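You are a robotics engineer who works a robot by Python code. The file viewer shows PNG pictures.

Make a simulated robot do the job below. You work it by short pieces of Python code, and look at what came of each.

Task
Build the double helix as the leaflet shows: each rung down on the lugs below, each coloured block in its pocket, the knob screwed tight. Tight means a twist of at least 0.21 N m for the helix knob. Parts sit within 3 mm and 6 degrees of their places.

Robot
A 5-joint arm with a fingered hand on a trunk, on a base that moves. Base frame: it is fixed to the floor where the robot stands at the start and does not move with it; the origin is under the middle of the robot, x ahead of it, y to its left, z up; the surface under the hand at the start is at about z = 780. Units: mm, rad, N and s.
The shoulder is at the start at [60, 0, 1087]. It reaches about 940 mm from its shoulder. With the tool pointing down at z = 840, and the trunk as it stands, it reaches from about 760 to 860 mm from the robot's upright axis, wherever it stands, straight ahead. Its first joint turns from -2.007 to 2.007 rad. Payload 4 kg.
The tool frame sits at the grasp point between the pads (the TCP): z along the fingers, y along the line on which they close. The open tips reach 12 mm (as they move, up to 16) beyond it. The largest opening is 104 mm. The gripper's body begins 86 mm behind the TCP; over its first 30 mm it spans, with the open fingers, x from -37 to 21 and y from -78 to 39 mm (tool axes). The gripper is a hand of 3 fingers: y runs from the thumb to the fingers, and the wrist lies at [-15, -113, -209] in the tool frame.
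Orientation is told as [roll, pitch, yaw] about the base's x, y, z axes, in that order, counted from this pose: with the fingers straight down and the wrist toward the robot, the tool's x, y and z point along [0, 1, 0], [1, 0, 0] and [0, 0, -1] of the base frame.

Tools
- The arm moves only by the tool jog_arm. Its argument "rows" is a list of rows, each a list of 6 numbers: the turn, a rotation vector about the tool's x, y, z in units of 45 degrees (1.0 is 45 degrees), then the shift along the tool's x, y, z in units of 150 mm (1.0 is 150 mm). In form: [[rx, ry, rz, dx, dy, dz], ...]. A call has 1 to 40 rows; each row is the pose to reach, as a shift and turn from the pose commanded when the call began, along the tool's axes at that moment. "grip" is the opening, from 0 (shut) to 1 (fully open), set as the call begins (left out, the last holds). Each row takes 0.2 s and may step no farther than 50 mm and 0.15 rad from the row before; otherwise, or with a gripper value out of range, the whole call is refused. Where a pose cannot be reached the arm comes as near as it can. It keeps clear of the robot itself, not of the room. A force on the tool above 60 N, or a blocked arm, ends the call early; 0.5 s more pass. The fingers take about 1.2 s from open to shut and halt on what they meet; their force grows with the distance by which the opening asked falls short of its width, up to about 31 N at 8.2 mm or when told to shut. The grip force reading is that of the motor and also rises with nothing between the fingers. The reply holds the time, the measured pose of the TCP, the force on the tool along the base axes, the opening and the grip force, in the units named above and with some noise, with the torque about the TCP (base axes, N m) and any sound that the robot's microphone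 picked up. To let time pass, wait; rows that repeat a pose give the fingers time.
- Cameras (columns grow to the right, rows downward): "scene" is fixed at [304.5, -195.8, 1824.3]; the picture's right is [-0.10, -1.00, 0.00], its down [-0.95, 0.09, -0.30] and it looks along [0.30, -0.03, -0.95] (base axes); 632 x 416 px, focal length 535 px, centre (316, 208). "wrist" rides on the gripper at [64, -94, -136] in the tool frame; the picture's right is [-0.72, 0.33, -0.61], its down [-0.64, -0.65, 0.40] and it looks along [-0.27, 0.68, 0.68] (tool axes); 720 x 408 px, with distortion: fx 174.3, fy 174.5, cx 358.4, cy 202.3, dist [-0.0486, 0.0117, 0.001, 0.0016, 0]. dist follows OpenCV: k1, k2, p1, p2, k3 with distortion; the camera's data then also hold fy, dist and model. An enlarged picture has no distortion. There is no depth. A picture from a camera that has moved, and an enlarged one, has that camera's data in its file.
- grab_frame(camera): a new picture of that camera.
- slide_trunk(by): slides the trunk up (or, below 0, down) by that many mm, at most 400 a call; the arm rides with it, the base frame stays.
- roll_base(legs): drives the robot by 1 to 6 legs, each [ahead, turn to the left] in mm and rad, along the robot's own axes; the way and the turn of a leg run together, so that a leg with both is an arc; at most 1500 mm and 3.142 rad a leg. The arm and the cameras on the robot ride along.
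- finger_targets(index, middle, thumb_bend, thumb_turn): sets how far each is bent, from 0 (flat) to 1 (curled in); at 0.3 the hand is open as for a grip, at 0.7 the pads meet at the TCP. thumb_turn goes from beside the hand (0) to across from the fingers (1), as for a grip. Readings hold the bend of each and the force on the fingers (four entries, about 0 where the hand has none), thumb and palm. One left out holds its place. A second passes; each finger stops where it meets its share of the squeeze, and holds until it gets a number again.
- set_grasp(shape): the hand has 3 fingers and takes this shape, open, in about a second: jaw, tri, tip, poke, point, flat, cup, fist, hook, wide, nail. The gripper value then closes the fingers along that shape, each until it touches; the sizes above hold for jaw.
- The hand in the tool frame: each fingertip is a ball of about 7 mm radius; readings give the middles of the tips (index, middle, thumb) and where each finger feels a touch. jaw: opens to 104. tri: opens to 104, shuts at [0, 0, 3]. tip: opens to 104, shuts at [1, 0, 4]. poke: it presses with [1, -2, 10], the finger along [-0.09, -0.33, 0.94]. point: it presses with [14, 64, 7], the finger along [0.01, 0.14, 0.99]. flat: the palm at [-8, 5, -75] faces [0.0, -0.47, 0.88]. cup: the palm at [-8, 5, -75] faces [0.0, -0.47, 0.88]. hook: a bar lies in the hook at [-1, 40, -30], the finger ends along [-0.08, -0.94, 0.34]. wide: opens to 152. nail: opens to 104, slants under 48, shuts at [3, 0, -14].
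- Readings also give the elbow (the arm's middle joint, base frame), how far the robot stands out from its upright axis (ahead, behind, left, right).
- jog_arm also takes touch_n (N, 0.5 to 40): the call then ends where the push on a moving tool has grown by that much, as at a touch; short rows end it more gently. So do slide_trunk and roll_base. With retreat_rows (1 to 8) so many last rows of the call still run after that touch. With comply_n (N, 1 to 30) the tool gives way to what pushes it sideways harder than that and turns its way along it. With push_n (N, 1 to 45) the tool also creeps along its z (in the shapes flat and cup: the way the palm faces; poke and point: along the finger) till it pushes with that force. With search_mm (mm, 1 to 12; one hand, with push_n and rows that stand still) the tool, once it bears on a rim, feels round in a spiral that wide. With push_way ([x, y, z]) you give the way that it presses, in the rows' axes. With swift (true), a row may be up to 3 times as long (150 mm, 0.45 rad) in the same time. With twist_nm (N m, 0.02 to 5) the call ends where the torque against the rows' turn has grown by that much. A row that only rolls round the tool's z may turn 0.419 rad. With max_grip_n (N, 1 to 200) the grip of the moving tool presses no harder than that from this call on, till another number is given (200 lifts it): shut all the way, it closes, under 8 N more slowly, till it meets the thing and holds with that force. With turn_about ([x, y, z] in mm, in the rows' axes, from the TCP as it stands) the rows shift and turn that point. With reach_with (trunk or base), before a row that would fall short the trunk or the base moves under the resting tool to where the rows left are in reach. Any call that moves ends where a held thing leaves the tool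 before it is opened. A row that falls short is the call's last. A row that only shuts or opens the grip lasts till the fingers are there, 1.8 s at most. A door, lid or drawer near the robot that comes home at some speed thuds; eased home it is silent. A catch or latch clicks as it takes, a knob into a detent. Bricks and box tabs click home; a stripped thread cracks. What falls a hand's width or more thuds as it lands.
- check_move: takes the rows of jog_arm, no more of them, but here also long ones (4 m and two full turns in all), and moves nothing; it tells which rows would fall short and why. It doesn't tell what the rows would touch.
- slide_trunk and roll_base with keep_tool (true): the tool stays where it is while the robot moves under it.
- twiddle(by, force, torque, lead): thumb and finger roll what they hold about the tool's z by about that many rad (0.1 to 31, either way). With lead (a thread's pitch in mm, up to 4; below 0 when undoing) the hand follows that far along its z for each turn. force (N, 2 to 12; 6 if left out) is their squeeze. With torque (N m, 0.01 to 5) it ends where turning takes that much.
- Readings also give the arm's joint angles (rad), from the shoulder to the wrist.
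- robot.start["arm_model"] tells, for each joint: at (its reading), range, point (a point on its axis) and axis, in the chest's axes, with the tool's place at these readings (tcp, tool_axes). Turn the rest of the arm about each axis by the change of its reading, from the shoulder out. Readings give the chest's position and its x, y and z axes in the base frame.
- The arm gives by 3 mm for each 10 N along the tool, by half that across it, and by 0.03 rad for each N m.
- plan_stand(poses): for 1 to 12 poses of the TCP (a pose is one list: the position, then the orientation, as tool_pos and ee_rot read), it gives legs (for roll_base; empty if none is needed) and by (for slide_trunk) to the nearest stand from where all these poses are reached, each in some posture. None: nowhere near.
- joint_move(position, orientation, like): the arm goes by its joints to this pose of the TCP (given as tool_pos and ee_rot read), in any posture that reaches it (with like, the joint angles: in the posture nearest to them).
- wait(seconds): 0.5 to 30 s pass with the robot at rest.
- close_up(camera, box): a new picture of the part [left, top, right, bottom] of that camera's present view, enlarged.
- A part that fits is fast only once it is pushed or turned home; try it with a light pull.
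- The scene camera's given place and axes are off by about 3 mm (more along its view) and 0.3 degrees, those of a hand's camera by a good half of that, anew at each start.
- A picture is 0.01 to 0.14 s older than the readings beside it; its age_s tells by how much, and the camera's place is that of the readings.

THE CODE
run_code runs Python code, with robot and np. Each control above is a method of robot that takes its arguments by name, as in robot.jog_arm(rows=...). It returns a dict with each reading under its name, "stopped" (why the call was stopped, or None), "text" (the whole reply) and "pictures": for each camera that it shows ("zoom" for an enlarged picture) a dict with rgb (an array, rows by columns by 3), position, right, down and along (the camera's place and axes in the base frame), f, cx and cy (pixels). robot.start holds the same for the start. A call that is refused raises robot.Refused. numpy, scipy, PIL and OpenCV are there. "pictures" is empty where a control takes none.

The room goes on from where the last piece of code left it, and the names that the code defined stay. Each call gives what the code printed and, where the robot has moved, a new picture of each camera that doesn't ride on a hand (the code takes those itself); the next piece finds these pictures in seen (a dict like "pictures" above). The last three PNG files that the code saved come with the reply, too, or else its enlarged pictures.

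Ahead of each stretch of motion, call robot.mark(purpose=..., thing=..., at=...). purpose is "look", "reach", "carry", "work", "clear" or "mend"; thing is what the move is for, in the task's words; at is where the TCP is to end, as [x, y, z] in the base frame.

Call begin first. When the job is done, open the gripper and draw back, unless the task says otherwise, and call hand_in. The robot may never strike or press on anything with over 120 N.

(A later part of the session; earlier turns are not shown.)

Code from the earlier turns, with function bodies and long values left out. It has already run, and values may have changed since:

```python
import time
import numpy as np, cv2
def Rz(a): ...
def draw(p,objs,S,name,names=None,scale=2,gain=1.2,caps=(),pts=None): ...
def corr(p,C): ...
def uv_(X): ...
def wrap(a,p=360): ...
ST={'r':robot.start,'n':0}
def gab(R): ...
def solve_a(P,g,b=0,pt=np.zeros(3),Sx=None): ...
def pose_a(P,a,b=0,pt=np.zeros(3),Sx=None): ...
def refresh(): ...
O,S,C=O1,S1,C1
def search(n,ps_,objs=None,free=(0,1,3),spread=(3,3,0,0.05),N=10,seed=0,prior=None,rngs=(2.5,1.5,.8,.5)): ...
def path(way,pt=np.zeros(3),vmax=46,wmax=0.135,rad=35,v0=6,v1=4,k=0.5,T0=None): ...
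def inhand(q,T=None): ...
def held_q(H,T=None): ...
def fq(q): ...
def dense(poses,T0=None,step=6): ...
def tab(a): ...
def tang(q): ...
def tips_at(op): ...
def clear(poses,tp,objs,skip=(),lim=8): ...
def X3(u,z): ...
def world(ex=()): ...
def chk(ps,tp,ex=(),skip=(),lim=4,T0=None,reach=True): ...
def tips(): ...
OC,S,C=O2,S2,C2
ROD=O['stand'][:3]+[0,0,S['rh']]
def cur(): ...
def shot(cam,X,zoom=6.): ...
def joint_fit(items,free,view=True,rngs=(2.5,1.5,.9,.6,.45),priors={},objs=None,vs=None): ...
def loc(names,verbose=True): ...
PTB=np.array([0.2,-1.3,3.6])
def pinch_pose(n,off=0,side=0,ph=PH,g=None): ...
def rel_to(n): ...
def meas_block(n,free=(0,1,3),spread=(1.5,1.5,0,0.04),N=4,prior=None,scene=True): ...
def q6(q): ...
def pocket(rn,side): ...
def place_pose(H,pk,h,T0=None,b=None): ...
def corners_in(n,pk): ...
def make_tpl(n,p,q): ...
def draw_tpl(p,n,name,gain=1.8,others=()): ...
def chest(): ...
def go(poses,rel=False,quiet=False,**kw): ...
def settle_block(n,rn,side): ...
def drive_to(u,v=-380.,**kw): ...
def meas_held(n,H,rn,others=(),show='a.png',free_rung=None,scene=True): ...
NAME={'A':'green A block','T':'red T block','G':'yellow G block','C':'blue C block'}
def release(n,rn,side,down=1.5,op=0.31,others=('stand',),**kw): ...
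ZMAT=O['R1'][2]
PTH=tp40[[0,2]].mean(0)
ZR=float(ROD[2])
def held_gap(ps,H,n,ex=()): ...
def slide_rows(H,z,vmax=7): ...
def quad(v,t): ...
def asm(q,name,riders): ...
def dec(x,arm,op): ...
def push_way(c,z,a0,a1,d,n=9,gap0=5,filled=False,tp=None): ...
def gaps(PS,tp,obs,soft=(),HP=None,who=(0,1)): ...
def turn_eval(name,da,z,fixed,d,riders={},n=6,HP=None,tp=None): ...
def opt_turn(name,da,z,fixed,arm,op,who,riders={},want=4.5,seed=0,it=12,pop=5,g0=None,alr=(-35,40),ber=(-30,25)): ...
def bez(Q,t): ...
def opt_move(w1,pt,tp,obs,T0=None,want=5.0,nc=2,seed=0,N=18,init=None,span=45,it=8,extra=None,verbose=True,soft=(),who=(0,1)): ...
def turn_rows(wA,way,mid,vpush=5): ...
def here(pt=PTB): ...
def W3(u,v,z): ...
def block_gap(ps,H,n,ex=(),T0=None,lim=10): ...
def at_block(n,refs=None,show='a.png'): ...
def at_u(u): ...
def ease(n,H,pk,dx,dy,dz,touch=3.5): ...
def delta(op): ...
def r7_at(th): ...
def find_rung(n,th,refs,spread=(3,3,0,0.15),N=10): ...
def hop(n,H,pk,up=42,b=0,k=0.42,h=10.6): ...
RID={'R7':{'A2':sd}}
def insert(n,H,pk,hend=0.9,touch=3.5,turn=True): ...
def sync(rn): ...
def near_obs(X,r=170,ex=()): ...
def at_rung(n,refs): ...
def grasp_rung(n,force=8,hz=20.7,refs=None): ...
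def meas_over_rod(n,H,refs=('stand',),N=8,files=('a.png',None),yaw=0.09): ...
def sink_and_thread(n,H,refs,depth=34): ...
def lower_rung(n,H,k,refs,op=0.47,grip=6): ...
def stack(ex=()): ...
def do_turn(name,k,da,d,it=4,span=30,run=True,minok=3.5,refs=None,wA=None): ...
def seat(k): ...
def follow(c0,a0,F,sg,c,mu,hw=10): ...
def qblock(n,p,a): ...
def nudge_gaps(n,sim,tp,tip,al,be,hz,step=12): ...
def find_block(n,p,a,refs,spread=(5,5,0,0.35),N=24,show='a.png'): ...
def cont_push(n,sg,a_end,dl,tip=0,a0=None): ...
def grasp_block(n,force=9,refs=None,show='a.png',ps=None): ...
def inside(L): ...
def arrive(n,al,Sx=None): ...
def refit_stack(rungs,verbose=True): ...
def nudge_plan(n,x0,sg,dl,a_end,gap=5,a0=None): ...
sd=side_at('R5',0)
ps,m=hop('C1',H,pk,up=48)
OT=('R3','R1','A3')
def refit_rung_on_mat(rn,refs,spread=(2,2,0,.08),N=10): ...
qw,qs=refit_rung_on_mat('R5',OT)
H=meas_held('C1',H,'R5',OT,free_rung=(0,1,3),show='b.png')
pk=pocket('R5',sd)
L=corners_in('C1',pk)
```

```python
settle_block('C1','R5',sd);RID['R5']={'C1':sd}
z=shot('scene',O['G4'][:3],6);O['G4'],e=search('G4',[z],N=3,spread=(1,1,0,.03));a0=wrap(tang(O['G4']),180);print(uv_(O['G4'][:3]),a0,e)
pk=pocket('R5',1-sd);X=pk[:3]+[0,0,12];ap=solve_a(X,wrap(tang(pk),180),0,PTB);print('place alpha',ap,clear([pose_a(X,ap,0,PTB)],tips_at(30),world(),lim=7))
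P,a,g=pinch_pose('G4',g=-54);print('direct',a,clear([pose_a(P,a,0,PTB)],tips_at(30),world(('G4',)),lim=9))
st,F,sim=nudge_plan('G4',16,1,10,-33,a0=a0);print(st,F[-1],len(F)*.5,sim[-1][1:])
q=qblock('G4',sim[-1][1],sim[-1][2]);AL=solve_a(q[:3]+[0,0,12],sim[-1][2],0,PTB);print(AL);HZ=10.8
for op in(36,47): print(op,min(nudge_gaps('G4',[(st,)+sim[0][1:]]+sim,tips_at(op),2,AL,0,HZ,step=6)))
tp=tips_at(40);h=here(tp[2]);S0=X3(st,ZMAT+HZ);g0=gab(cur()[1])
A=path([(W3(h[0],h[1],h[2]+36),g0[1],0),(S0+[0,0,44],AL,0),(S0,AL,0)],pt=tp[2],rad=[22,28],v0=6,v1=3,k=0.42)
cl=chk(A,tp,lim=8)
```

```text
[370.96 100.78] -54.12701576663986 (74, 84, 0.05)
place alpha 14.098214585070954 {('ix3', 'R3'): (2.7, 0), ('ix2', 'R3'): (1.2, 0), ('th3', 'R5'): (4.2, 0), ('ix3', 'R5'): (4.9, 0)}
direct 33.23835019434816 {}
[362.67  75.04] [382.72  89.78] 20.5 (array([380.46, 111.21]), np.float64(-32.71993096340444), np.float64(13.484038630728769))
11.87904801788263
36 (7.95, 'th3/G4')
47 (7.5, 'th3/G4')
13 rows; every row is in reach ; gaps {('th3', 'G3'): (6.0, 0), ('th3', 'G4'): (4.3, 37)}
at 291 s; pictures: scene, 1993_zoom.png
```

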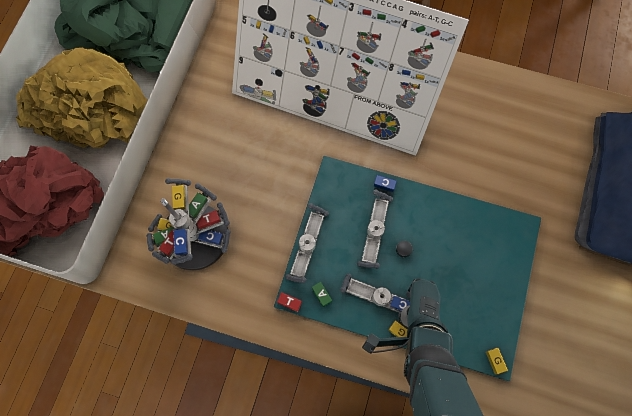

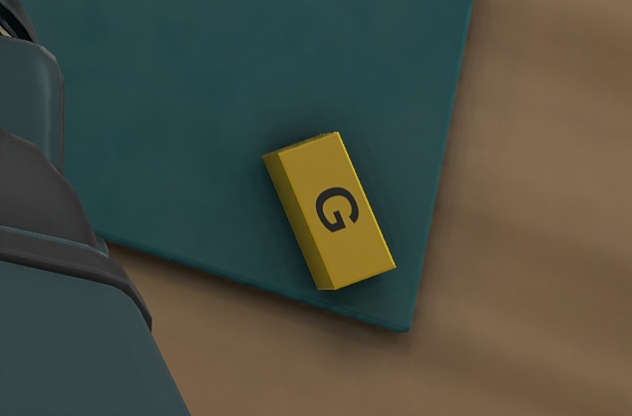

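```python
tp=tips_at(34);print(clear([cur()],tp,world(('C1',)),lim=6));BE=-4
st,F,sim=nudge_plan('G4',16,1,10,-34,a0=a0);AL=13;S0=X3(st,ZMAT+10.3);HZ=10.3
g_=min(nudge_gaps('G4',[(st,)+sim[0][1:]]+sim,tp,2,AL,BE,HZ,step=6));print(g_)
h=here(tp[2])
A=path([(W3(h[0],h[1],h[2]+36),g0[1],0),(S0+[0,0,44],AL,BE),(S0,AL,BE)],pt=tp[2],rad=[22,28],v0=6,v1=3,k=0.42)
cl=chk(A,tp,lim=6)
if g_[0]>4 and min(v[0] for v in cl.values())>3:
    robot.mark(purpose='reach',thing=NAME['G'],at=list(map(float,A[-1][0])))
    r=go(A,grip=0.33);loc(['R5','G3','R3']);tp=tips();pp=meas_block('G4');print('thumb',here(tp[2])-[0,0,ZMAT],'planned',st)
    if np.linalg.norm(here(tp[2])[:2]-st)<3.5:
        B=path([(X3(f,ZMAT+HZ),AL,BE) for f in F[:-4:8]]+[(X3(F[-1],ZMAT+HZ),AL,BE)],pt=tp[2],rad=20,vmax=5,v0=3.5,v1=2.5)
        robot.mark(purpose='work',thing=NAME['G'],at=list(map(float,B[-1][0])))
        r=go(B,rel=0.6,touch_n=4)
        find_block('G4',sim[-1][1],sim[-1][2],['R5','G3','R3'],spread=(3,3,0,.2),N=14);print('predicted',sim[-1][1:])
```

```text
{('th3', 'R5'): (5.5, 0), ('th3', 'G3'): (4.8, 0)}
(8.32, 'th3/G4')
13 rows; every row is in reach ; gaps {('th3', 'C1'): (5.7, 0), ('th3', 'G4'): (4.3, 37)}
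13 rows t 293.9 pos [ 293.9 -531.9  804.2] gab [-32.9  13.1  -4.1] F [-0.7, -0.4, 0.2] T [0.0, 0.0, -0.02] open 33.0 grip 0.0 stop None | err [0.15 0.46 0.06] []
view [-0.67  0.54  0.05  0.9  -1.34  0.86] tool shift [ 0.83 -1.43  0.91] {'R5w': (42, 47), 'G3w': (39, 43), 'R3w': (63, 65)}
G4 moved [ 0.01 -0.05  0.   -0.08] angle -54.2 (80, 119, 0.068)
thumb [363.42  76.69  11.35] planned [362.67  75.04]
6 rows t 295.6 pos [ 297.9 -554.7  804.3] gab [-34.5  13.1  -4.1] F [0.1, 0.0, -0.2] T [-0.02, 0.02, 0.03] open 33.0 grip 0.0 stop None | err [-1.09 -0.03 -0.53] []
view [ 0.19 -0.43 -0.21  0.68  0.05  0.33] tool shift [0.72 0.07 0.33] {'R5w': (25, 27)}
G4 [381.02 110.51] angle -33.0 (112, 130, 0.067)
tips in block frame [[14.0, 31.4, 12.6], [13.2, -17.6, 10.2]]
predicted (array([380.05, 110.59]), np.float64(-33.75453141993144), np.float64(13.605824201234656))
at 296 s; pictures: scene, a.png, b.png
```

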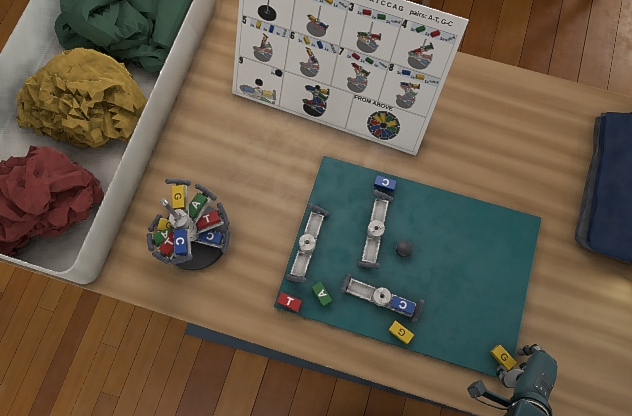

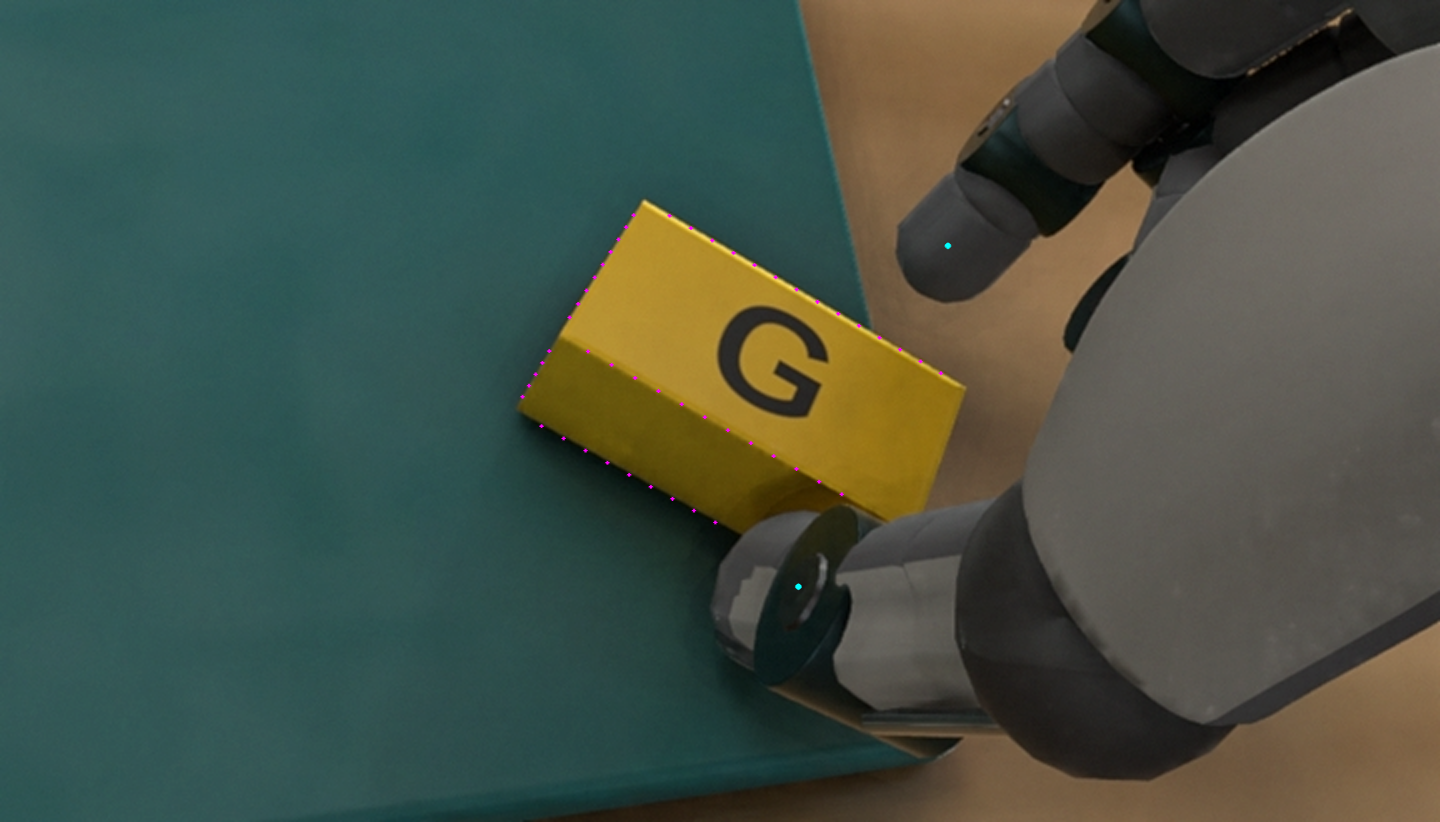

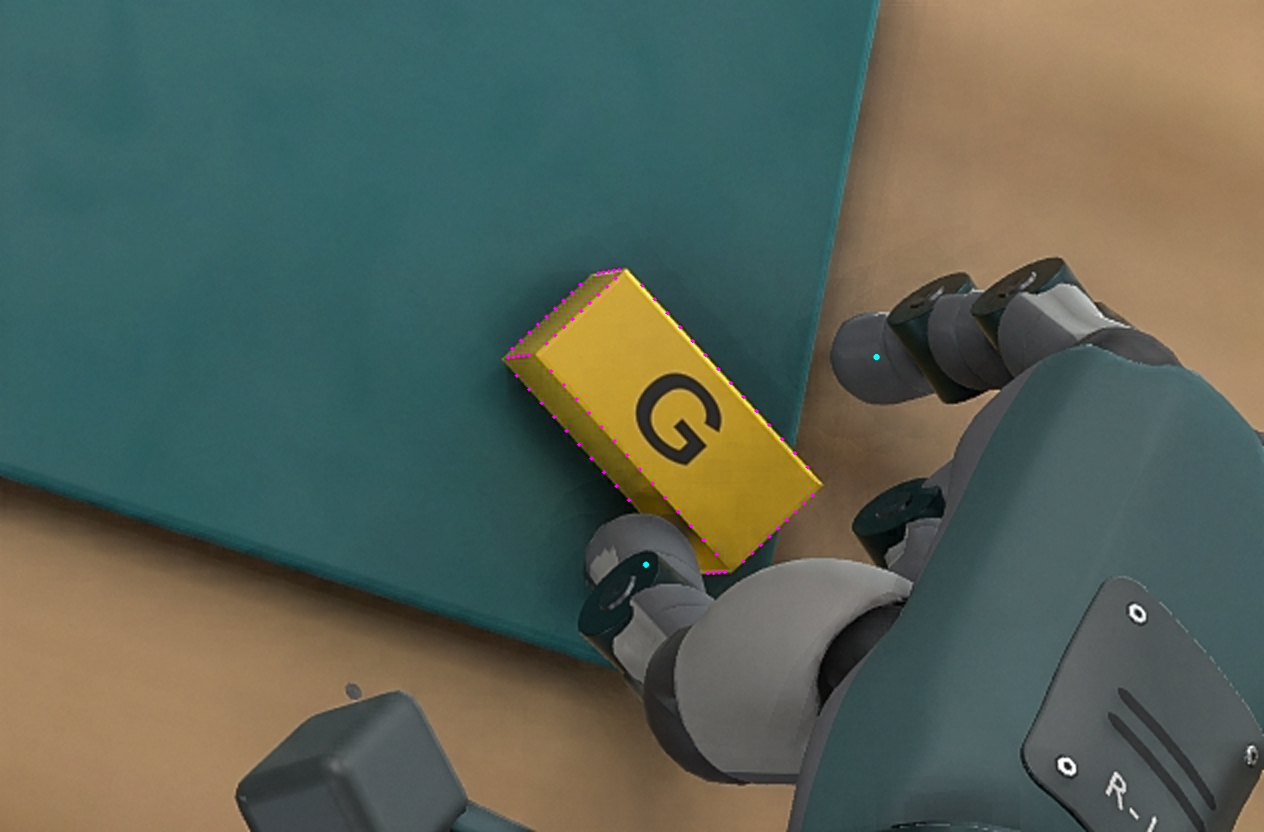

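```python
P=O['G4'][:3]+Rz(tab(-33))@[0,0.5,12.0];a=solve_a(P,-33,BE,PTB)
ps=path([(P+Rz(tab(-33))@[8,0.5,0],a,BE),(P,a,BE)],pt=PTB,rad=5,vmax=7,v0=5,v1=2.5)
robot.mark(purpose='reach',thing=NAME['G'],at=list(map(float,ps[-1][0])))
r=go(ps,rel=0.7);loc(['G4','R5','G3']);d_=rel_to('G4');print(d_)
T=cur();dz=12-d_[2]
# keep the view correction that was found on the block before it is pinched
r=go([(T[0]+[0,0,dz],T[1])] if abs(dz)>1.2 else [T],rel=True,grip=0.0,max_grip_n=9);time.sleep(1.4);refresh();ST['cmd_n']=-1
n='G4';z=shot('scene',O[n][:3],6);q0=O[n].copy();O[n],e=search(n,[z],N=8,spread=(2,2,0,.06));print('scene',fq(O[n]-q0),e);loc(['G4','R5','G3'])
pp=meas_block(n,spread=(.7,.7,0,.02),N=3)
O[n]=q6(O[n]);o,_,st_=joint_fit([(p,[n]) for p in pp],{n:range(6)},view=False,rngs=(.9,.6,.45),priors={n:[1,1,.3,.03,.015,.015]});O[n]=o[n]
print('pinch',rel_to(n),'tilt',fq(O[n])[4:],st_,make_tpl(n,pp[0],O[n]),tips());draw_tpl(pp[0],n,'a.png');H=inhand(O[n])
sd=1-RID['R5']['C1'];pk=pocket('R5',sd);ps,m=hop('G4',H,pk,b=None,up=46)
```

```text
4 rows t 297.0 pos [ 304.3 -542.3  804.4] gab [-33.   13.1  -4.1] F [0.2, -0.2, -0.3] T [0.0, -0.01, -0.01] open 33.0 grip 0.1 stop None | err [1.16 0.51 0.22] []
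view [ 0.68 -0.95 -1.37 -0.72 -0.71 -0.17] tool shift [-0.73 -0.66 -0.21] {'G4w': (48, 49), 'R5w': (40, 41), 'G3w': (17, 26)}
[-0.07  1.59 12.06]
1 rows t 298.1 pos [ 304.4 -542.2  804.3] gab [-33.   13.1  -4.1] F [0.5, -1.5, -0.3] T [0.01, 0.01, -0.03] open 16.6 grip 9.4 stop None | err [0.82 0.8  0.07] ['mean force: [0.17, 0.18, 0.08]']
scene [ 0.6  -0.49  0.    1.49] (36, 50, 0.08)
view [ 0.05 -0.77 -0.71 -0.7  -0.69  0.04] tool shift [-0.66 -0.71  0.06] {'G4w': (37, 40), 'R5w': (40, 41), 'G3w': (17, 26)}
G4 moved [ 0.04 -0.02  0.    0.27] angle -31.2 (70, 91, 0.063)
pinch [-0.45 -0.52 12.18] tilt [-0.16 -0.41] {'G4w': (34, 39), 'G4s': (43, 48)} (165, 53) [[  1.1   13.14   3.95]
 [ -8.07  -3.81 -50.05]
 [ -0.08 -16.86   3.1 ]]
16 rows; every row is in reach ; gaps {}
alpha 16.9 beta -3.6 block tilt [ 3.64 -1.84] block gaps {'R5': (4.5, 52)}
at 298 s; pictures: scene, a.png
```

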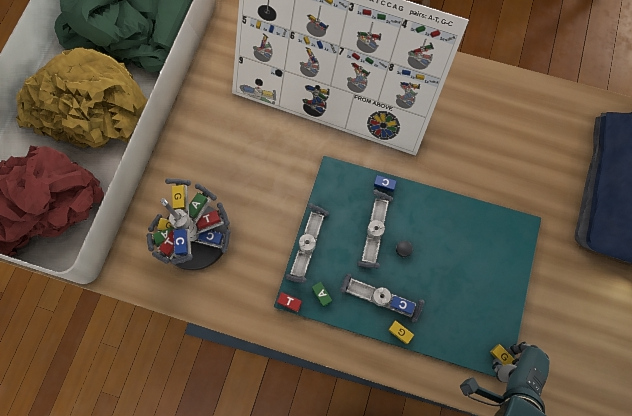

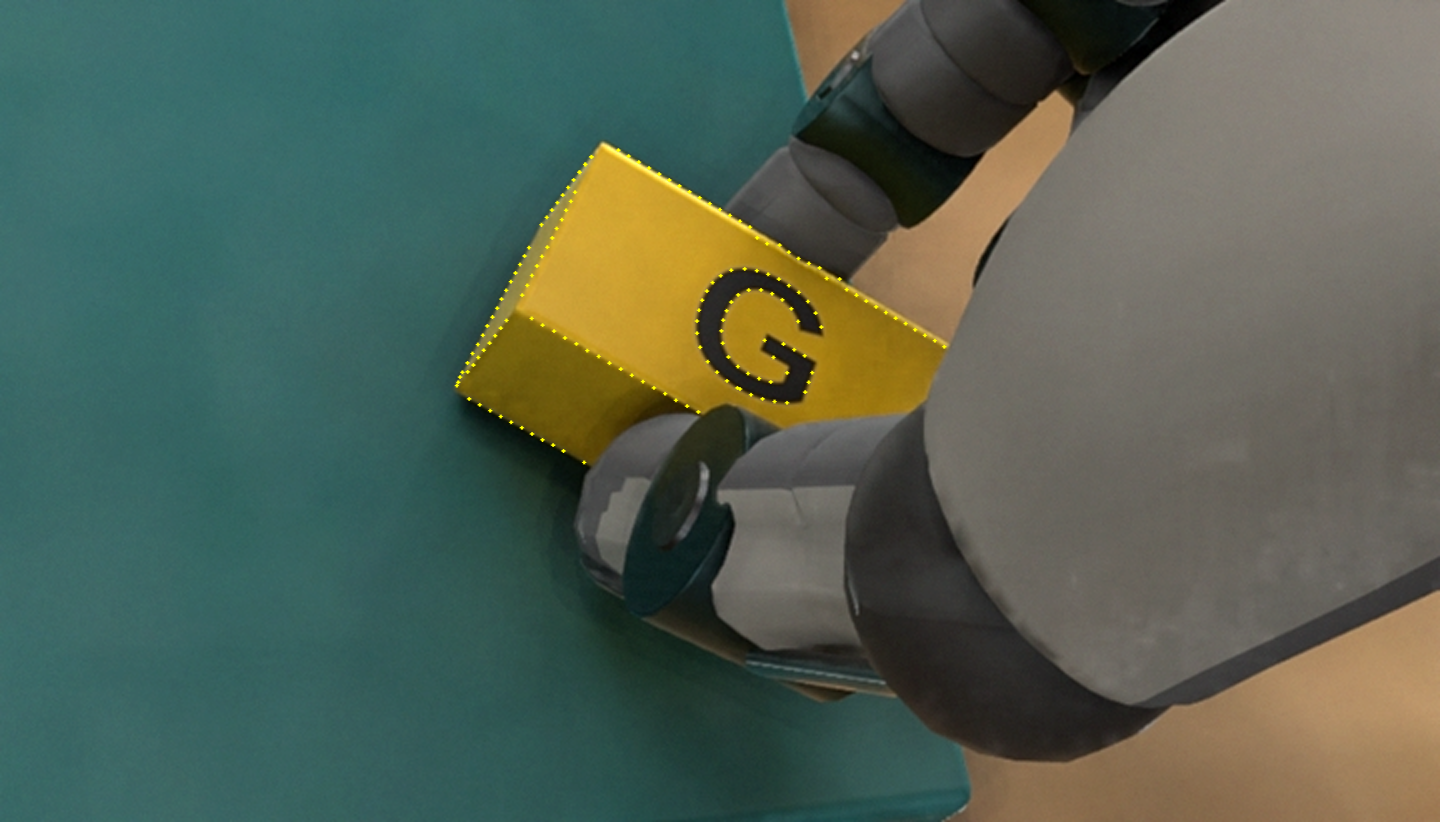

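```python
w0,_,_=place_pose(H,pk,0);T0_=pose_a(*w0,H[0]);c1=clear([T0_],tips(),world(('G4',)),lim=8);print(c1,clear([T0_],tips_at(26),world(('G4',)),lim=8))
robot.mark(purpose='carry',thing=NAME['G'],at=list(map(float,pk[:3]+[0,0,15])))
r=go(ps)
OT=('R3','R1','A3')
H=meas_held('G4',H,'R5',OT,free_rung=(3,),show='b.png');pk=pocket('R5',sd);L=corners_in('G4',pk)
if np.linalg.norm(L.mean(0)[:2])<2.5 and L[:,2].min()>7 and min([v[0] for k_,v in c1.items() if k_[0] not in('th3','ix3')]+[9])>2:
    r=insert('G4',H,pk,hend=0.5)
    _=refit_rung_on_mat('R5',OT,spread=(1.5,1.5,0,.05),N=5)
    H=meas_held('G4',H,'R5',OT,free_rung=(0,1,3));pk=pocket('R5',sd);L=corners_in('G4',pk);print(inside(L))
```

```text
{('th3', 'R5'): (0.9, 0), ('ix3', 'R5'): (2.6, 0)} {('ix3', 'R3'): (6.2, 0), ('ix2', 'R3'): (4.7, 0), ('th3', 'R5'): (2.8, 0), ('ix3', 'R5'): (5.3, 0)}
16 rows t 301.6 pos [ 454.9 -295.6  822.1] gab [-6.3 17.  -3.4] F [-0.1, 0.6, -0.4] T [0.04, 0.0, 0.01] open 14.4 grip 9.2 stop None | err [-0.2  -0.26 -1.74] []
view [ 0.6  1.6  0.7 -0.   0.2  1.2] in-hand change [-0.32  0.25  0.08] [ 0.29 -0.53  1.38] {'R5w': (52, 59), 'R3w': (166, 179), 'R1w': (198, 222), 'A3w': (82, 84), 'R5s': (73, 91)} {'G4w': (144, 150), 'G4s': (27, 30)} rung moved [ 0.  0.  0. -0.]
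middle in pocket frame [ 0.28 -0.19 11.23] yaw -1.4 x -20.91 21.47 y -10.71 10.34 z [ 9.7 10.  12.4 12.7]
7 rows t 303.5 pos [ 454.7 -295.5  811.9] gab [-4.8 15.6 -3.5] F [0.3, -0.4, -0.2] T [-0.02, 0.03, 0.0] open 14.4 grip 9.1 stop None | err [ 1.62 -1.16 -0.37] []
view [ 0.63  0.69 -0.88 -1.32  1.2   1.86] tool shift [-1.48  1.22  1.76] {'R3w': (153, 170), 'R1w': (193, 220), 'A3w': (82, 84)}
R5 moved [-0.04  0.02  0.    0.01] angle -4.2 (132, 203, 0.087)
view [ 0.6  0.4 -1.  -1.3  1.2  1.8] in-hand change [-0.14 -0.06 -0.05] [ 0.19 -0.47  0.26] {'R5w': (50, 56), 'R3w': (154, 169), 'R1w': (192, 217), 'A3w': (81, 84), 'R5s': (72, 94)} {'G4w': (141, 154), 'G4s': (18, 19)} rung moved [ 0.02  0.01  0.   -0.  ]
middle in pocket frame [-0.09  0.1   3.35] yaw -0.2 x -21.12 20.93 y -9.99 10.19 z [2.4 2.8 3.9 4.3]
False
at 304 s; pictures: scene, b.png, a.png
```

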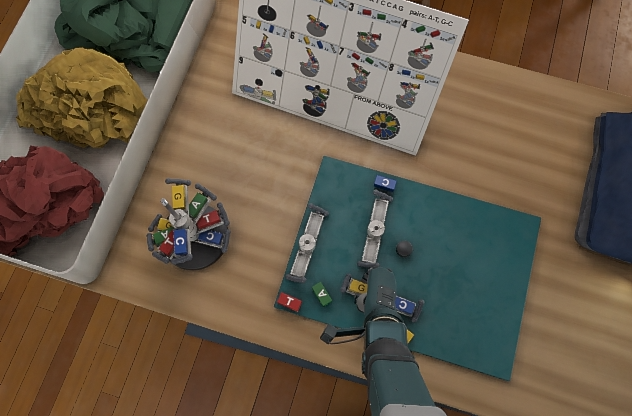

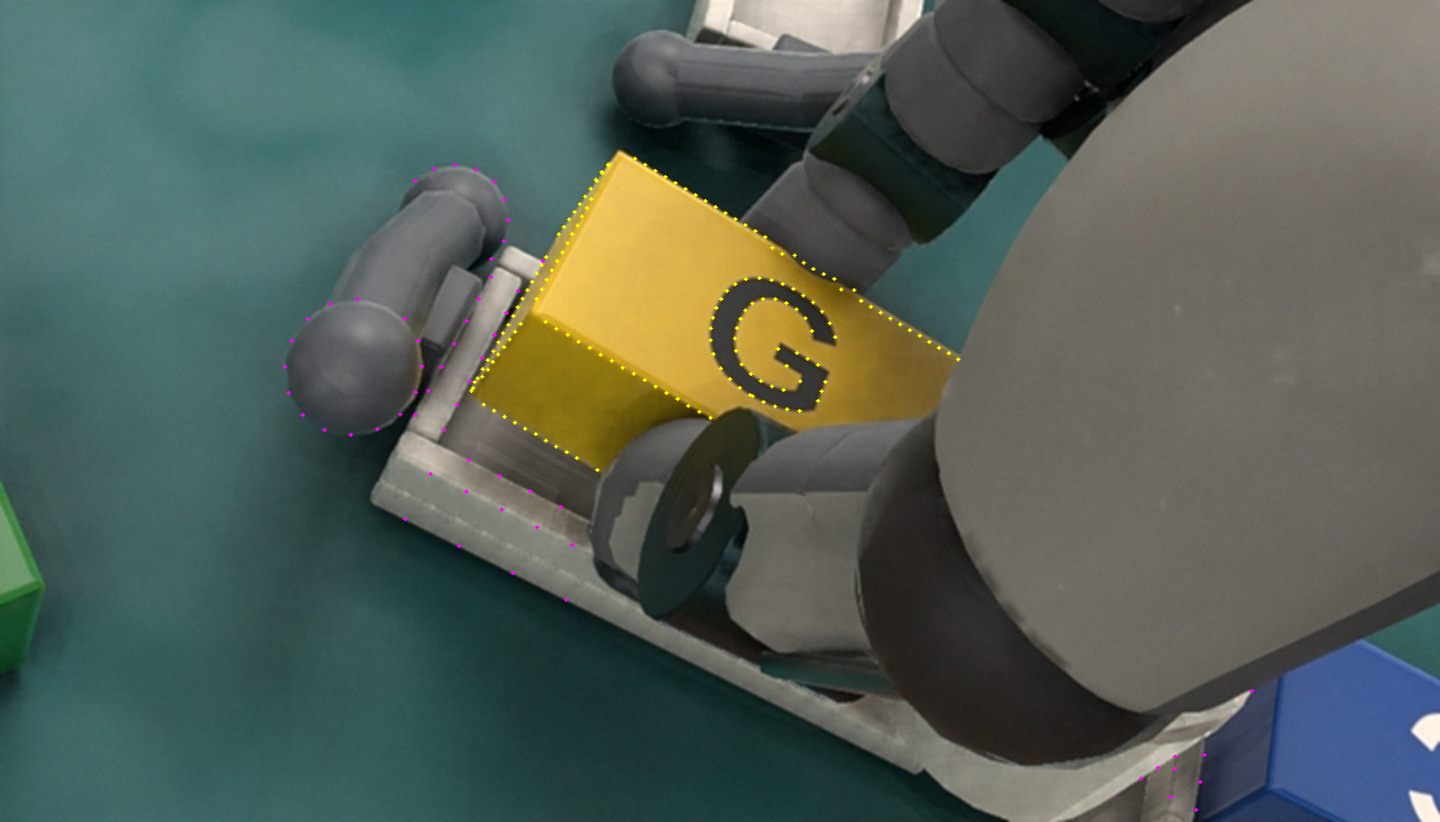

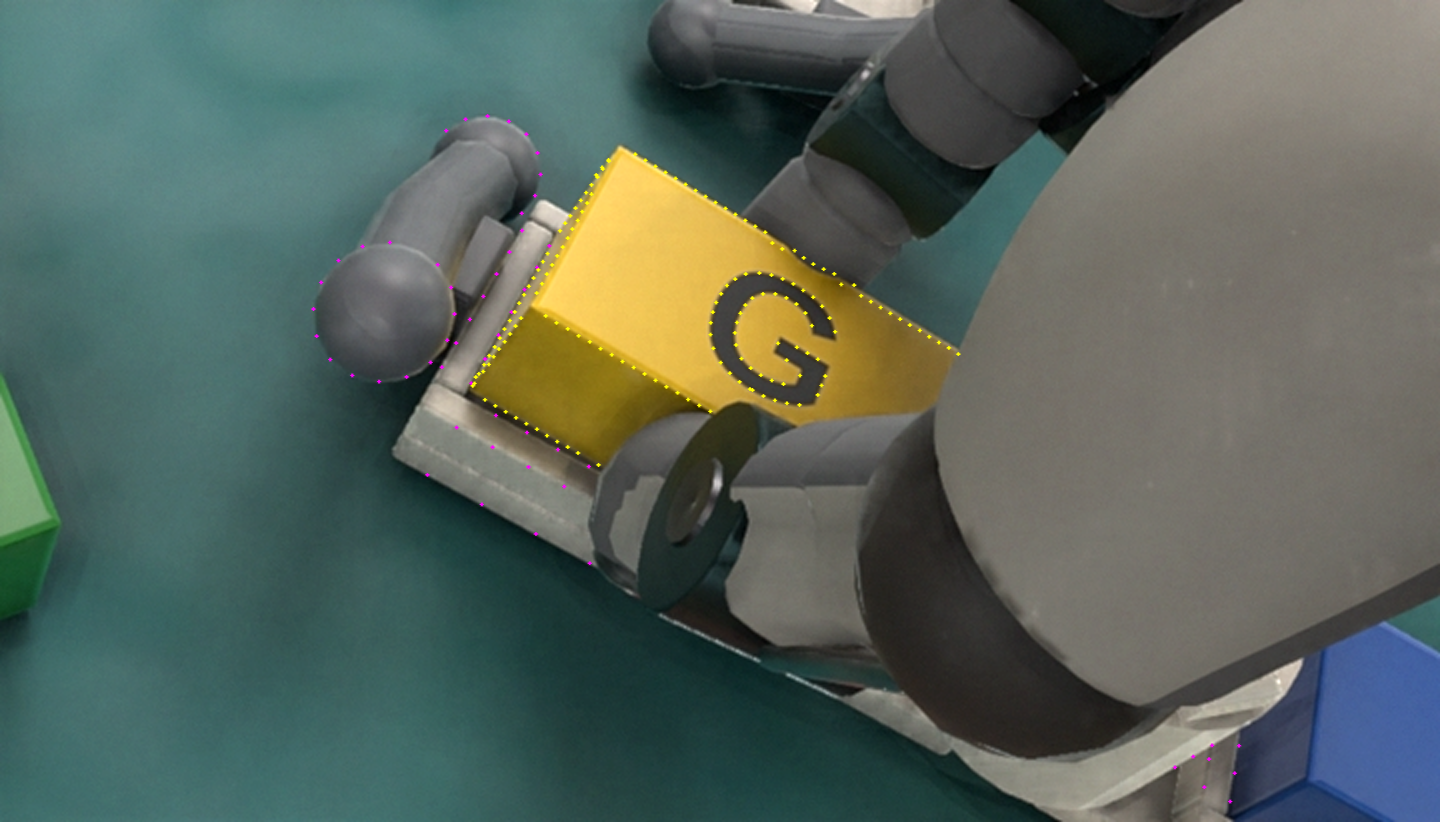

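```python
release('G4','R5',sd,down=2.0,op=0.265,others=OT,files=('a.png',None))
settle_block('G4','R5',sd);RID['R5']['G4']=sd;sync('R5')
for u in(257,160,60,0,-80,-160,-250):
    print(u,'arrives at %.1f'%(tang(O['R5'])+arrive('R5',22,at_u(u))),end=' | ')
```

```text
3 rows t 304.6 pos [ 455.  -296.   809.8] gab [-5.  15.7 -3.4] F [0.3, 0.6, -0.5] T [0.03, 0.0, -0.02] open 27.1 grip 0.0 stop None | err [-0.5  -0.58 -1.33] ['mean force: [-0.22, 0.07, 0.16]']
R5 moved [ 0.1   0.06  0.   -0.11] angle -4.3 {'R5w': (54, 58), 'R3w': (154, 172), 'R1w': (190, 216), 'A3w': (81, 84), 'R5s': (86, 108)} {'G4w': (36, 36), 'G4s': (22, 24)}
middle in pocket frame [ 0.34  0.4  -0.07] yaw 0.0 x -20.66 21.35 y -9.61 10.4 z [ 0.2  0.  -0.1 -0.3]
257 arrives at 27.4 | 160 arrives at 21.2 | 60 arrives at 13.5 | 0 arrives at 8.4 | -80 arrives at 0.8 | -160 arrives at -7.4 | -250 arrives at -17.0 |
at 305 s; pictures: scene, a.png
```

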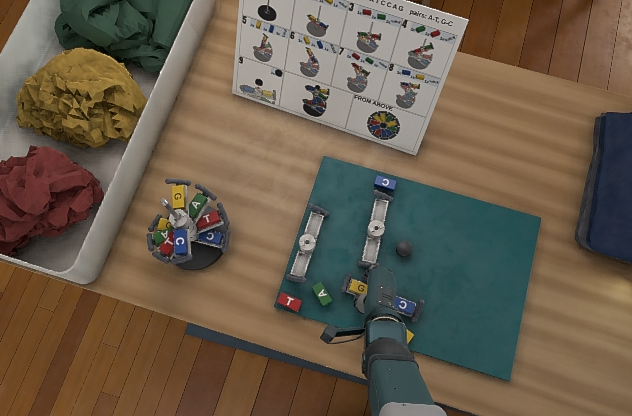

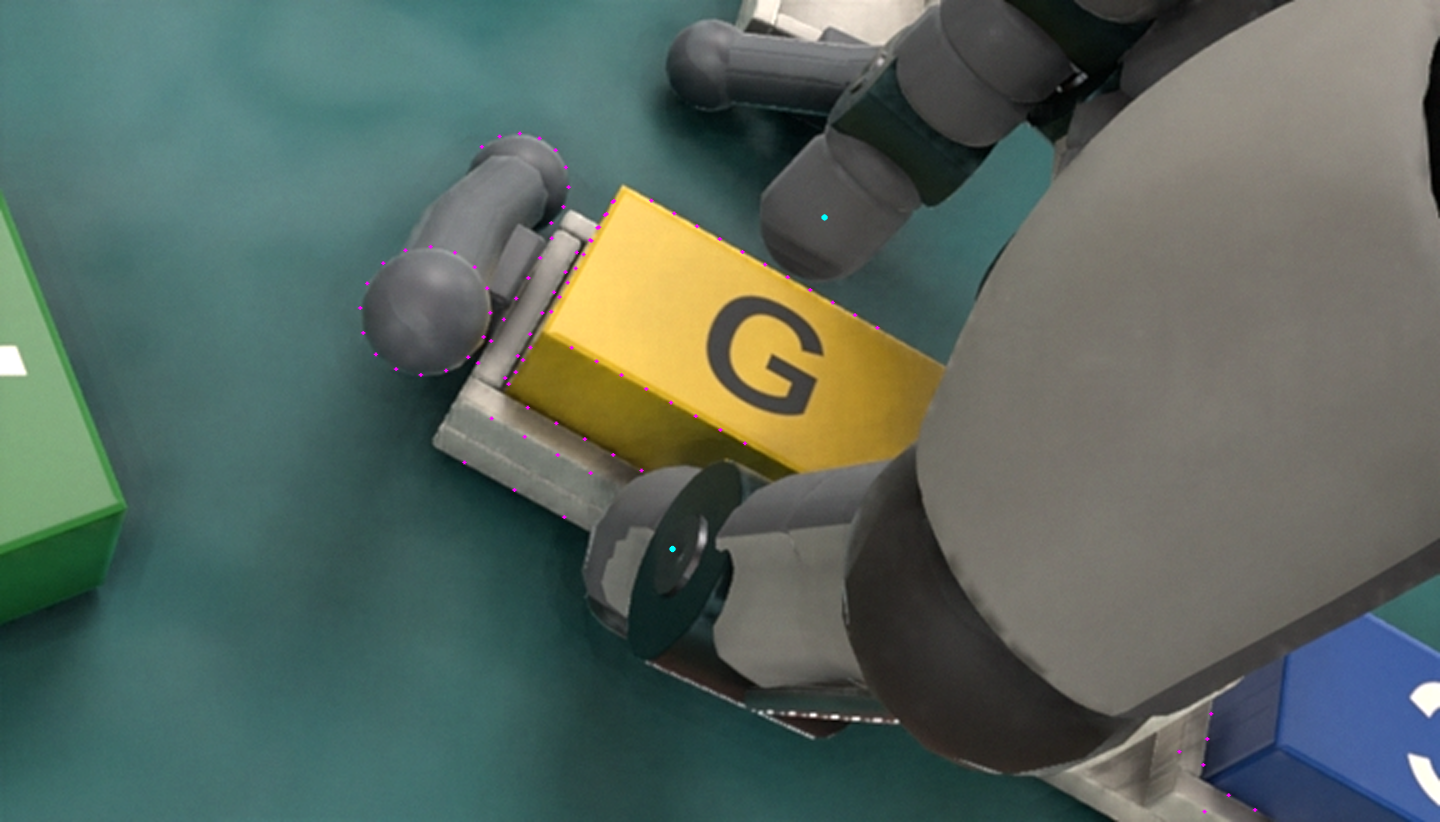

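```python
G=O['R5'][:3]+[0,0,21.0];AR=22
print(clear([pose_a(G,AR,0,PTH)],tips_at(43),world(),lim=8),clear([cur()],tips_at(43),world(),lim=8))
wA=opt_move((G,AR,0),PTH,tips_at(43),near_obs(G,150),want=5.5,it=5,span=25)
ps=path(wA,pt=PTH,rad=50,vmax=22,v0=6,v1=4,wmax=0.2);cl=chk(ps,tips_at(43),lim=7)
for p in ps: print(uv_(p[0]+p[1]@PTH),round((p[0]+p[1]@PTH)[2]-ZMAT,1),gab(p[1]).round(1))
```

```text
{('th3', 'R5'): (5.8, 0), ('ix3', 'R5'): (6.3, 0)} {('ix3', 'R3'): (0.9, 0), ('ix2', 'R3'): (-0.6, 0)}
length 43 (straight 42) cost 46 ends -0.57 5.75 min inside (0.59, 'ix2/R3')  ctl [-5.0, 5.0, 5.0, -0.0, -2.0, -0.0, -1.0, 1.0, 0.0, 0.0]
6 rows; every row is in reach ; gaps {('ix3', 'R3'): (2.9, 0), ('ix2', 'R3'): (1.4, 0), ('md1', 'R5'): (5.9, 2), ('md2', 'R5'): (5.8, 2), ('ix3', 'R5'): (5.5, 3), ('th3', 'R5'): (5.8, 5)}
[102.01 151.79] 20.2 [-6.2 16.5 -3.6]
[110.51 150.26] 21.5 [-8.7 17.9 -3.1]
[121.52 150.44] 21.5 [-12.2  19.6  -1.9]
[129.29 150.92] 21.2 [-14.8  20.8  -0.9]
[134.27 150.99] 21.0 [-16.4  21.5  -0.3]
[137.54 150.79] 21.0 [-17.4  22.    0. ]
at 305 s; pictures: scene
```

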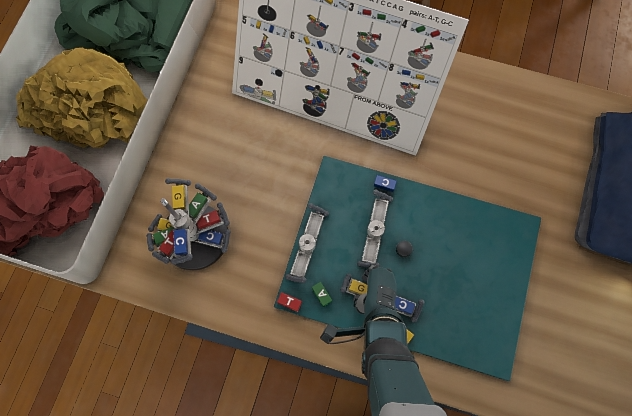

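```python
M=W3(114,151,ZMAT+22.5)
p1=path([(M,18.3,-2.8)],pt=PTH,vmax=9,v0=6,v1=6,wmax=0.3);c1=chk(p1,tips(),lim=7)
p2=path([(G+[0,0,0.3],AR,0)],pt=PTH,vmax=10,v0=4,v1=3.5,wmax=0.3,T0=p1[-1]);c2=clear([p1[-1]]+dense(p2,p1[-1]),tips_at(44),world(),lim=7);print(c2)
if min(v[0] for v in c2.values())>3.5 and min(v[0] for v in c1.values())>2.5:
    robot.mark(purpose='reach',thing='rung 5',at=list(map(float,p2[-1][0])))
    r=go(p1,rel=0.7);r=go(p2,rel=0.3,grip=0.44);at_rung('R5',['R3','R1','A3'])
```

```text
3 rows; every row is in reach ; gaps {('ix3', 'R3'): (5.5, 0), ('ix2', 'R3'): (4.0, 0), ('th3', 'R5'): (3.9, 0), ('ix3', 'R5'): (6.4, 2), ('th3', 'G4'): (3.4, 0), ('ix3', 'G4'): (3.4, 2), ('md1', 'R5'): (6.9, 2)}
{('ix2', 'R3'): (5.5, 0), ('md1', 'R5'): (6.5, 1), ('md2', 'R5'): (6.7, 1), ('ix3', 'R5'): (6.0, 3), ('th3', 'R5'): (6.3, 4)}
3 rows t 305.7 pos [ 445.7 -311.2  812.9] gab [-9.8 18.3 -2.8] F [-0.6, -0.3, 1.0] T [0.02, 0.02, 0.0] open 27.4 grip 0.1 stop None | err [-0.94  0.55 -0.98] []
4 rows t 306.9 pos [ 436.1 -331.3  812.3] gab [-17.5  22.2   0. ] F [0.5, -0.2, 0.2] T [-0.01, -0.03, 0.0] open 44.5 grip 0.1 stop None | err [ 0.45  0.17 -1.53] []
view [ 2.78 -1.14  0.13  0.07 -0.37  1.5 ] tool shift [0.25 0.05 1.39] {'R3w': (159, 178), 'R1w': (195, 223), 'A3w': (65, 65)}
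R5 moved [ 0.01 -0.13  0.    0.03] (167, 248, 0.083) pinch [-0.29  0.64 21.15]
at 307 s; pictures: scene, a.png, b.png
```

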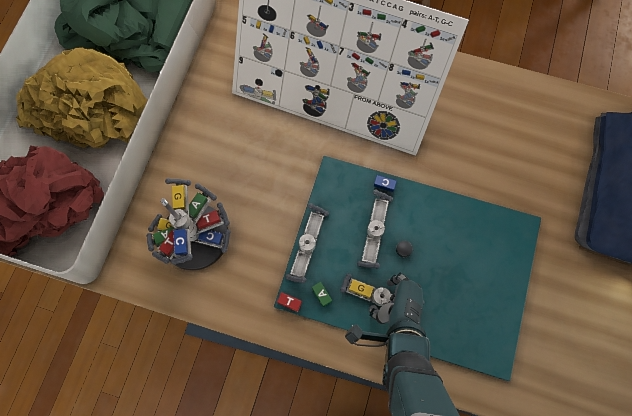

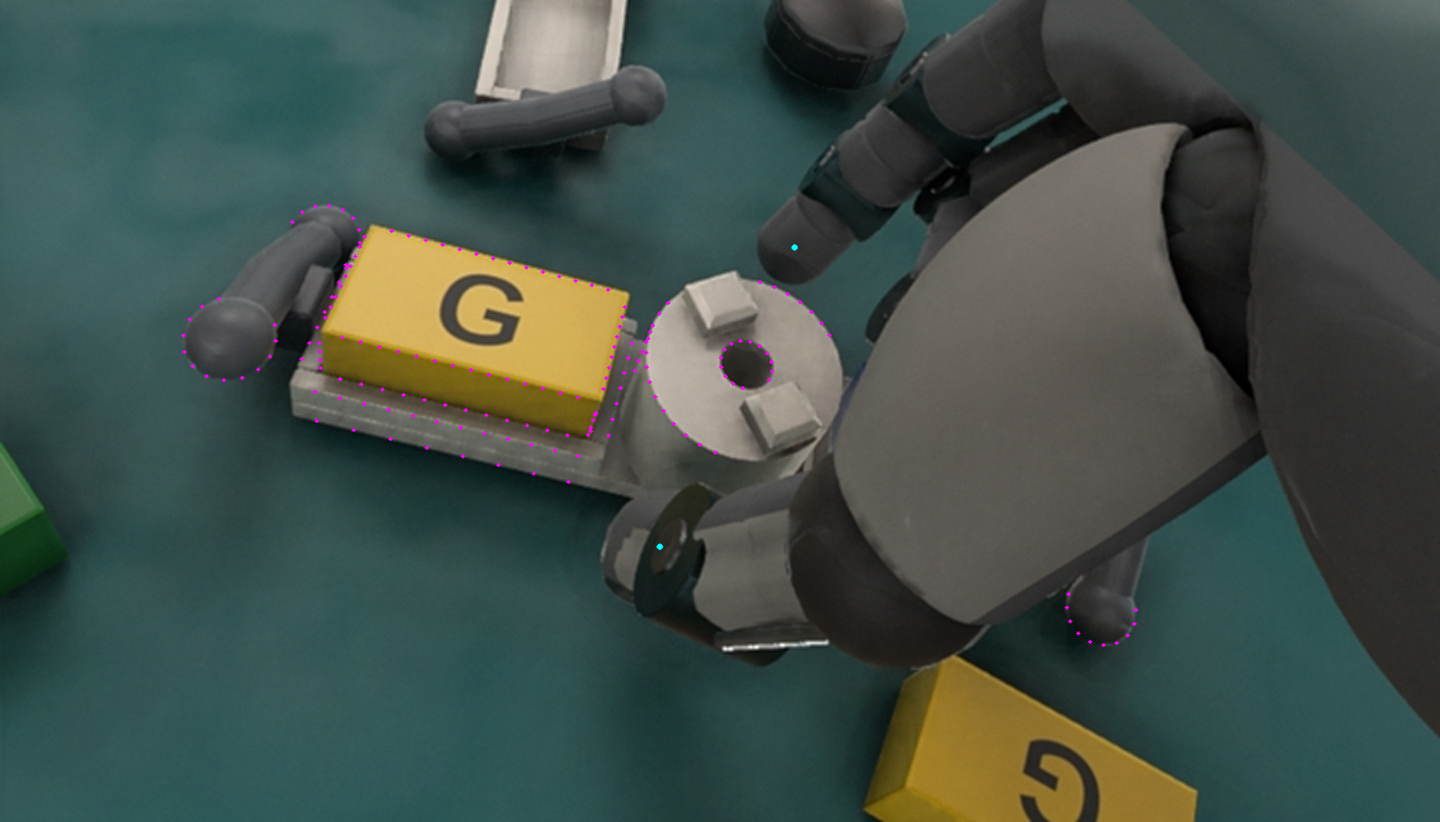

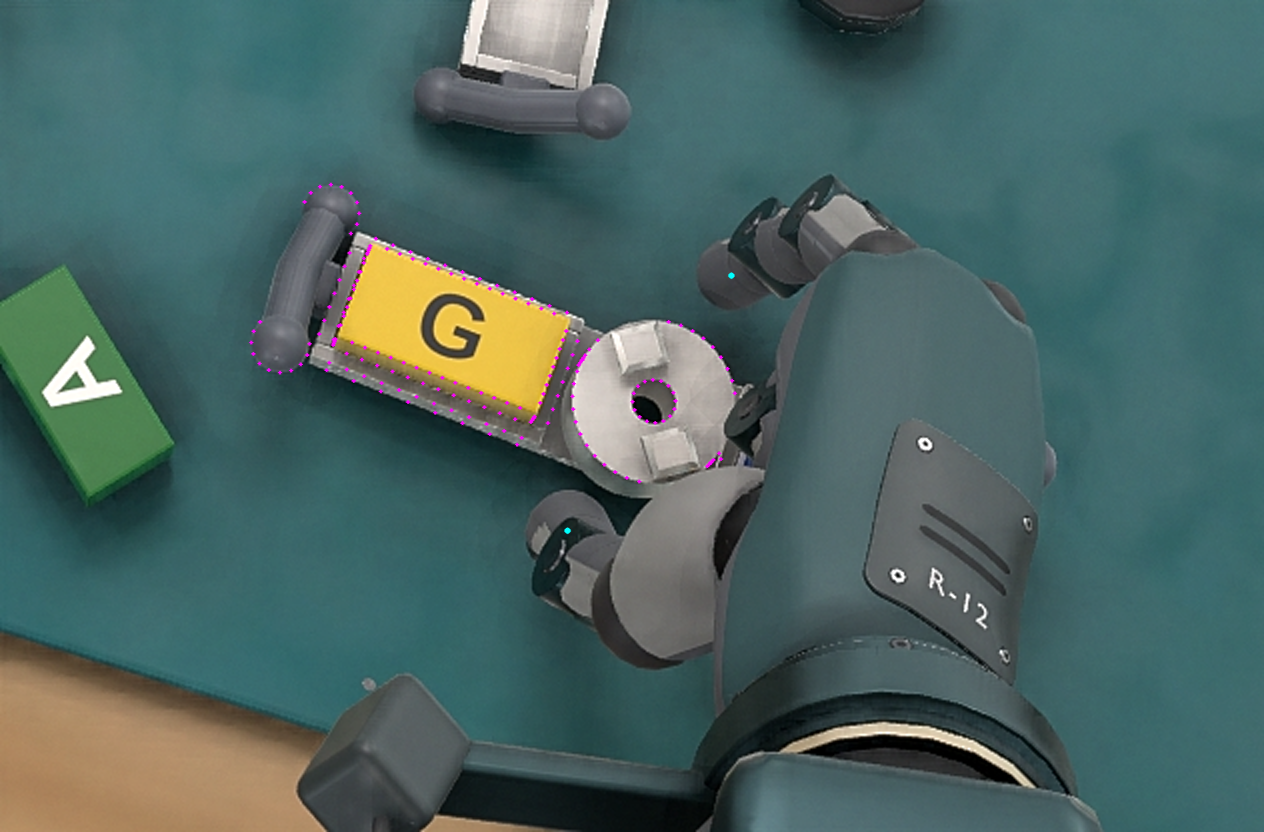

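```python
H=grasp_rung('R5',force=9,refs=['R3','R1','A3'])
al=gab(cur()[1])[1];rid=tuple(RID['R5']);s=np.array(O['R5'][:3])
ps=path([(s+[0,0,70],al,0),(W3(122,157,ZR+38),al,0)],pt=H[0],rad=50,v0=5,v1=6,k=0.45)
cl=chk(ps,tips(),ex=('R5',)+rid,lim=8);hg=held_gap(ps,H,'R5',ex=rid);print(hg);d_=rel_to('R5')
if not cl and min([v[0] for v in hg.values()]+[9])>5 and np.linalg.norm(d_[:2])<1.8:
    robot.mark(purpose='carry',thing='rung 5',at=list(map(float,np.r_[ROD[:2],seat(5)+25])))
    r=go(ps)
    if held_q(H)[2]>ZR+30:
        r=drive_to(-90)
        REF=('stand','R2','R7','R4','G2','C3')
        H=meas_over_rod('R5',H,refs=REF,files=('b.png','c.png'))
```

```text
1 rows t 308.4 pos [ 436.2 -331.6  812.5] gab [-17.5  22.2   0. ] F [-0.1, -0.3, 0.0] T [-0.01, 0.01, -0.02] open 25.4 grip 8.9 stop None | err [-0.13 -0.23 -1.25] ['mean force: [0.17, 0.01, 0.08]']
view [ 2.63 -0.91 -0.01  0.13 -0.38  1.51] tool shift [0.27 0.01 1.39] {'R3w': (156, 177), 'R1w': (198, 221), 'A3w': (65, 65)}
R5 moved [-0.48 -0.2   0.13  1.13 -0.1  -0.26] angle -3.1 (230, 0.067) pinch [-0.82 -0.01 21.2 ] tips [-0.14 18.24  4.03] [ -0.02 -21.85   3.09]
12 rows; every row is in reach ; gaps {}
{}
12 rows t 311.3 pos [ 449.2 -321.7 1080.2] gab [-16.1  21.9  -0.1] F [0.0, 0.7, -1.0] T [-0.03, 0.0, -0.02] open 24.9 grip 8.9 stop None | err [-0.48 -1.31 -0.02] []
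t 313.8 pos [ 582.4   16.1 1079.3] gab [-14.2  21.9   0.1] F [0.5, 0.2, -1.3] T [-0.05, 0.05, 0.0] open 24.9 grip 9.4 stop None 
 base [ -32.99 -376.46] heading 90.9 odo [11.8, 22.6, 1.193] shoulder [ -91.27 -378.11] tool [-239.16  152.52] j [1.372, 0.141, 0.0, 1.97, 0.0, 0.293, 0.59] chest z 1086.7 []
view [ 0.95  0.17  1.83  0.43 -0.16  0.35] tool shift [0.52 0.12 0.28] {'standw': (28, 44), 'R2w': (26, 99), 'R7w': (49, 91), 'R4w': (92, 162), 'G2w': (17, 27), 'C3w': (38, 46)}
R5 vs rod [-10.98  -5.6   37.7 ] angle 1.5 tilt [-0.11 -0.09] (124, 210, 0.11) in-hand change [0.02 0.16 0.16] [ 0.49 -0.   -0.98]
at 314 s; pictures: scene, a.png, b.png, c.png
```

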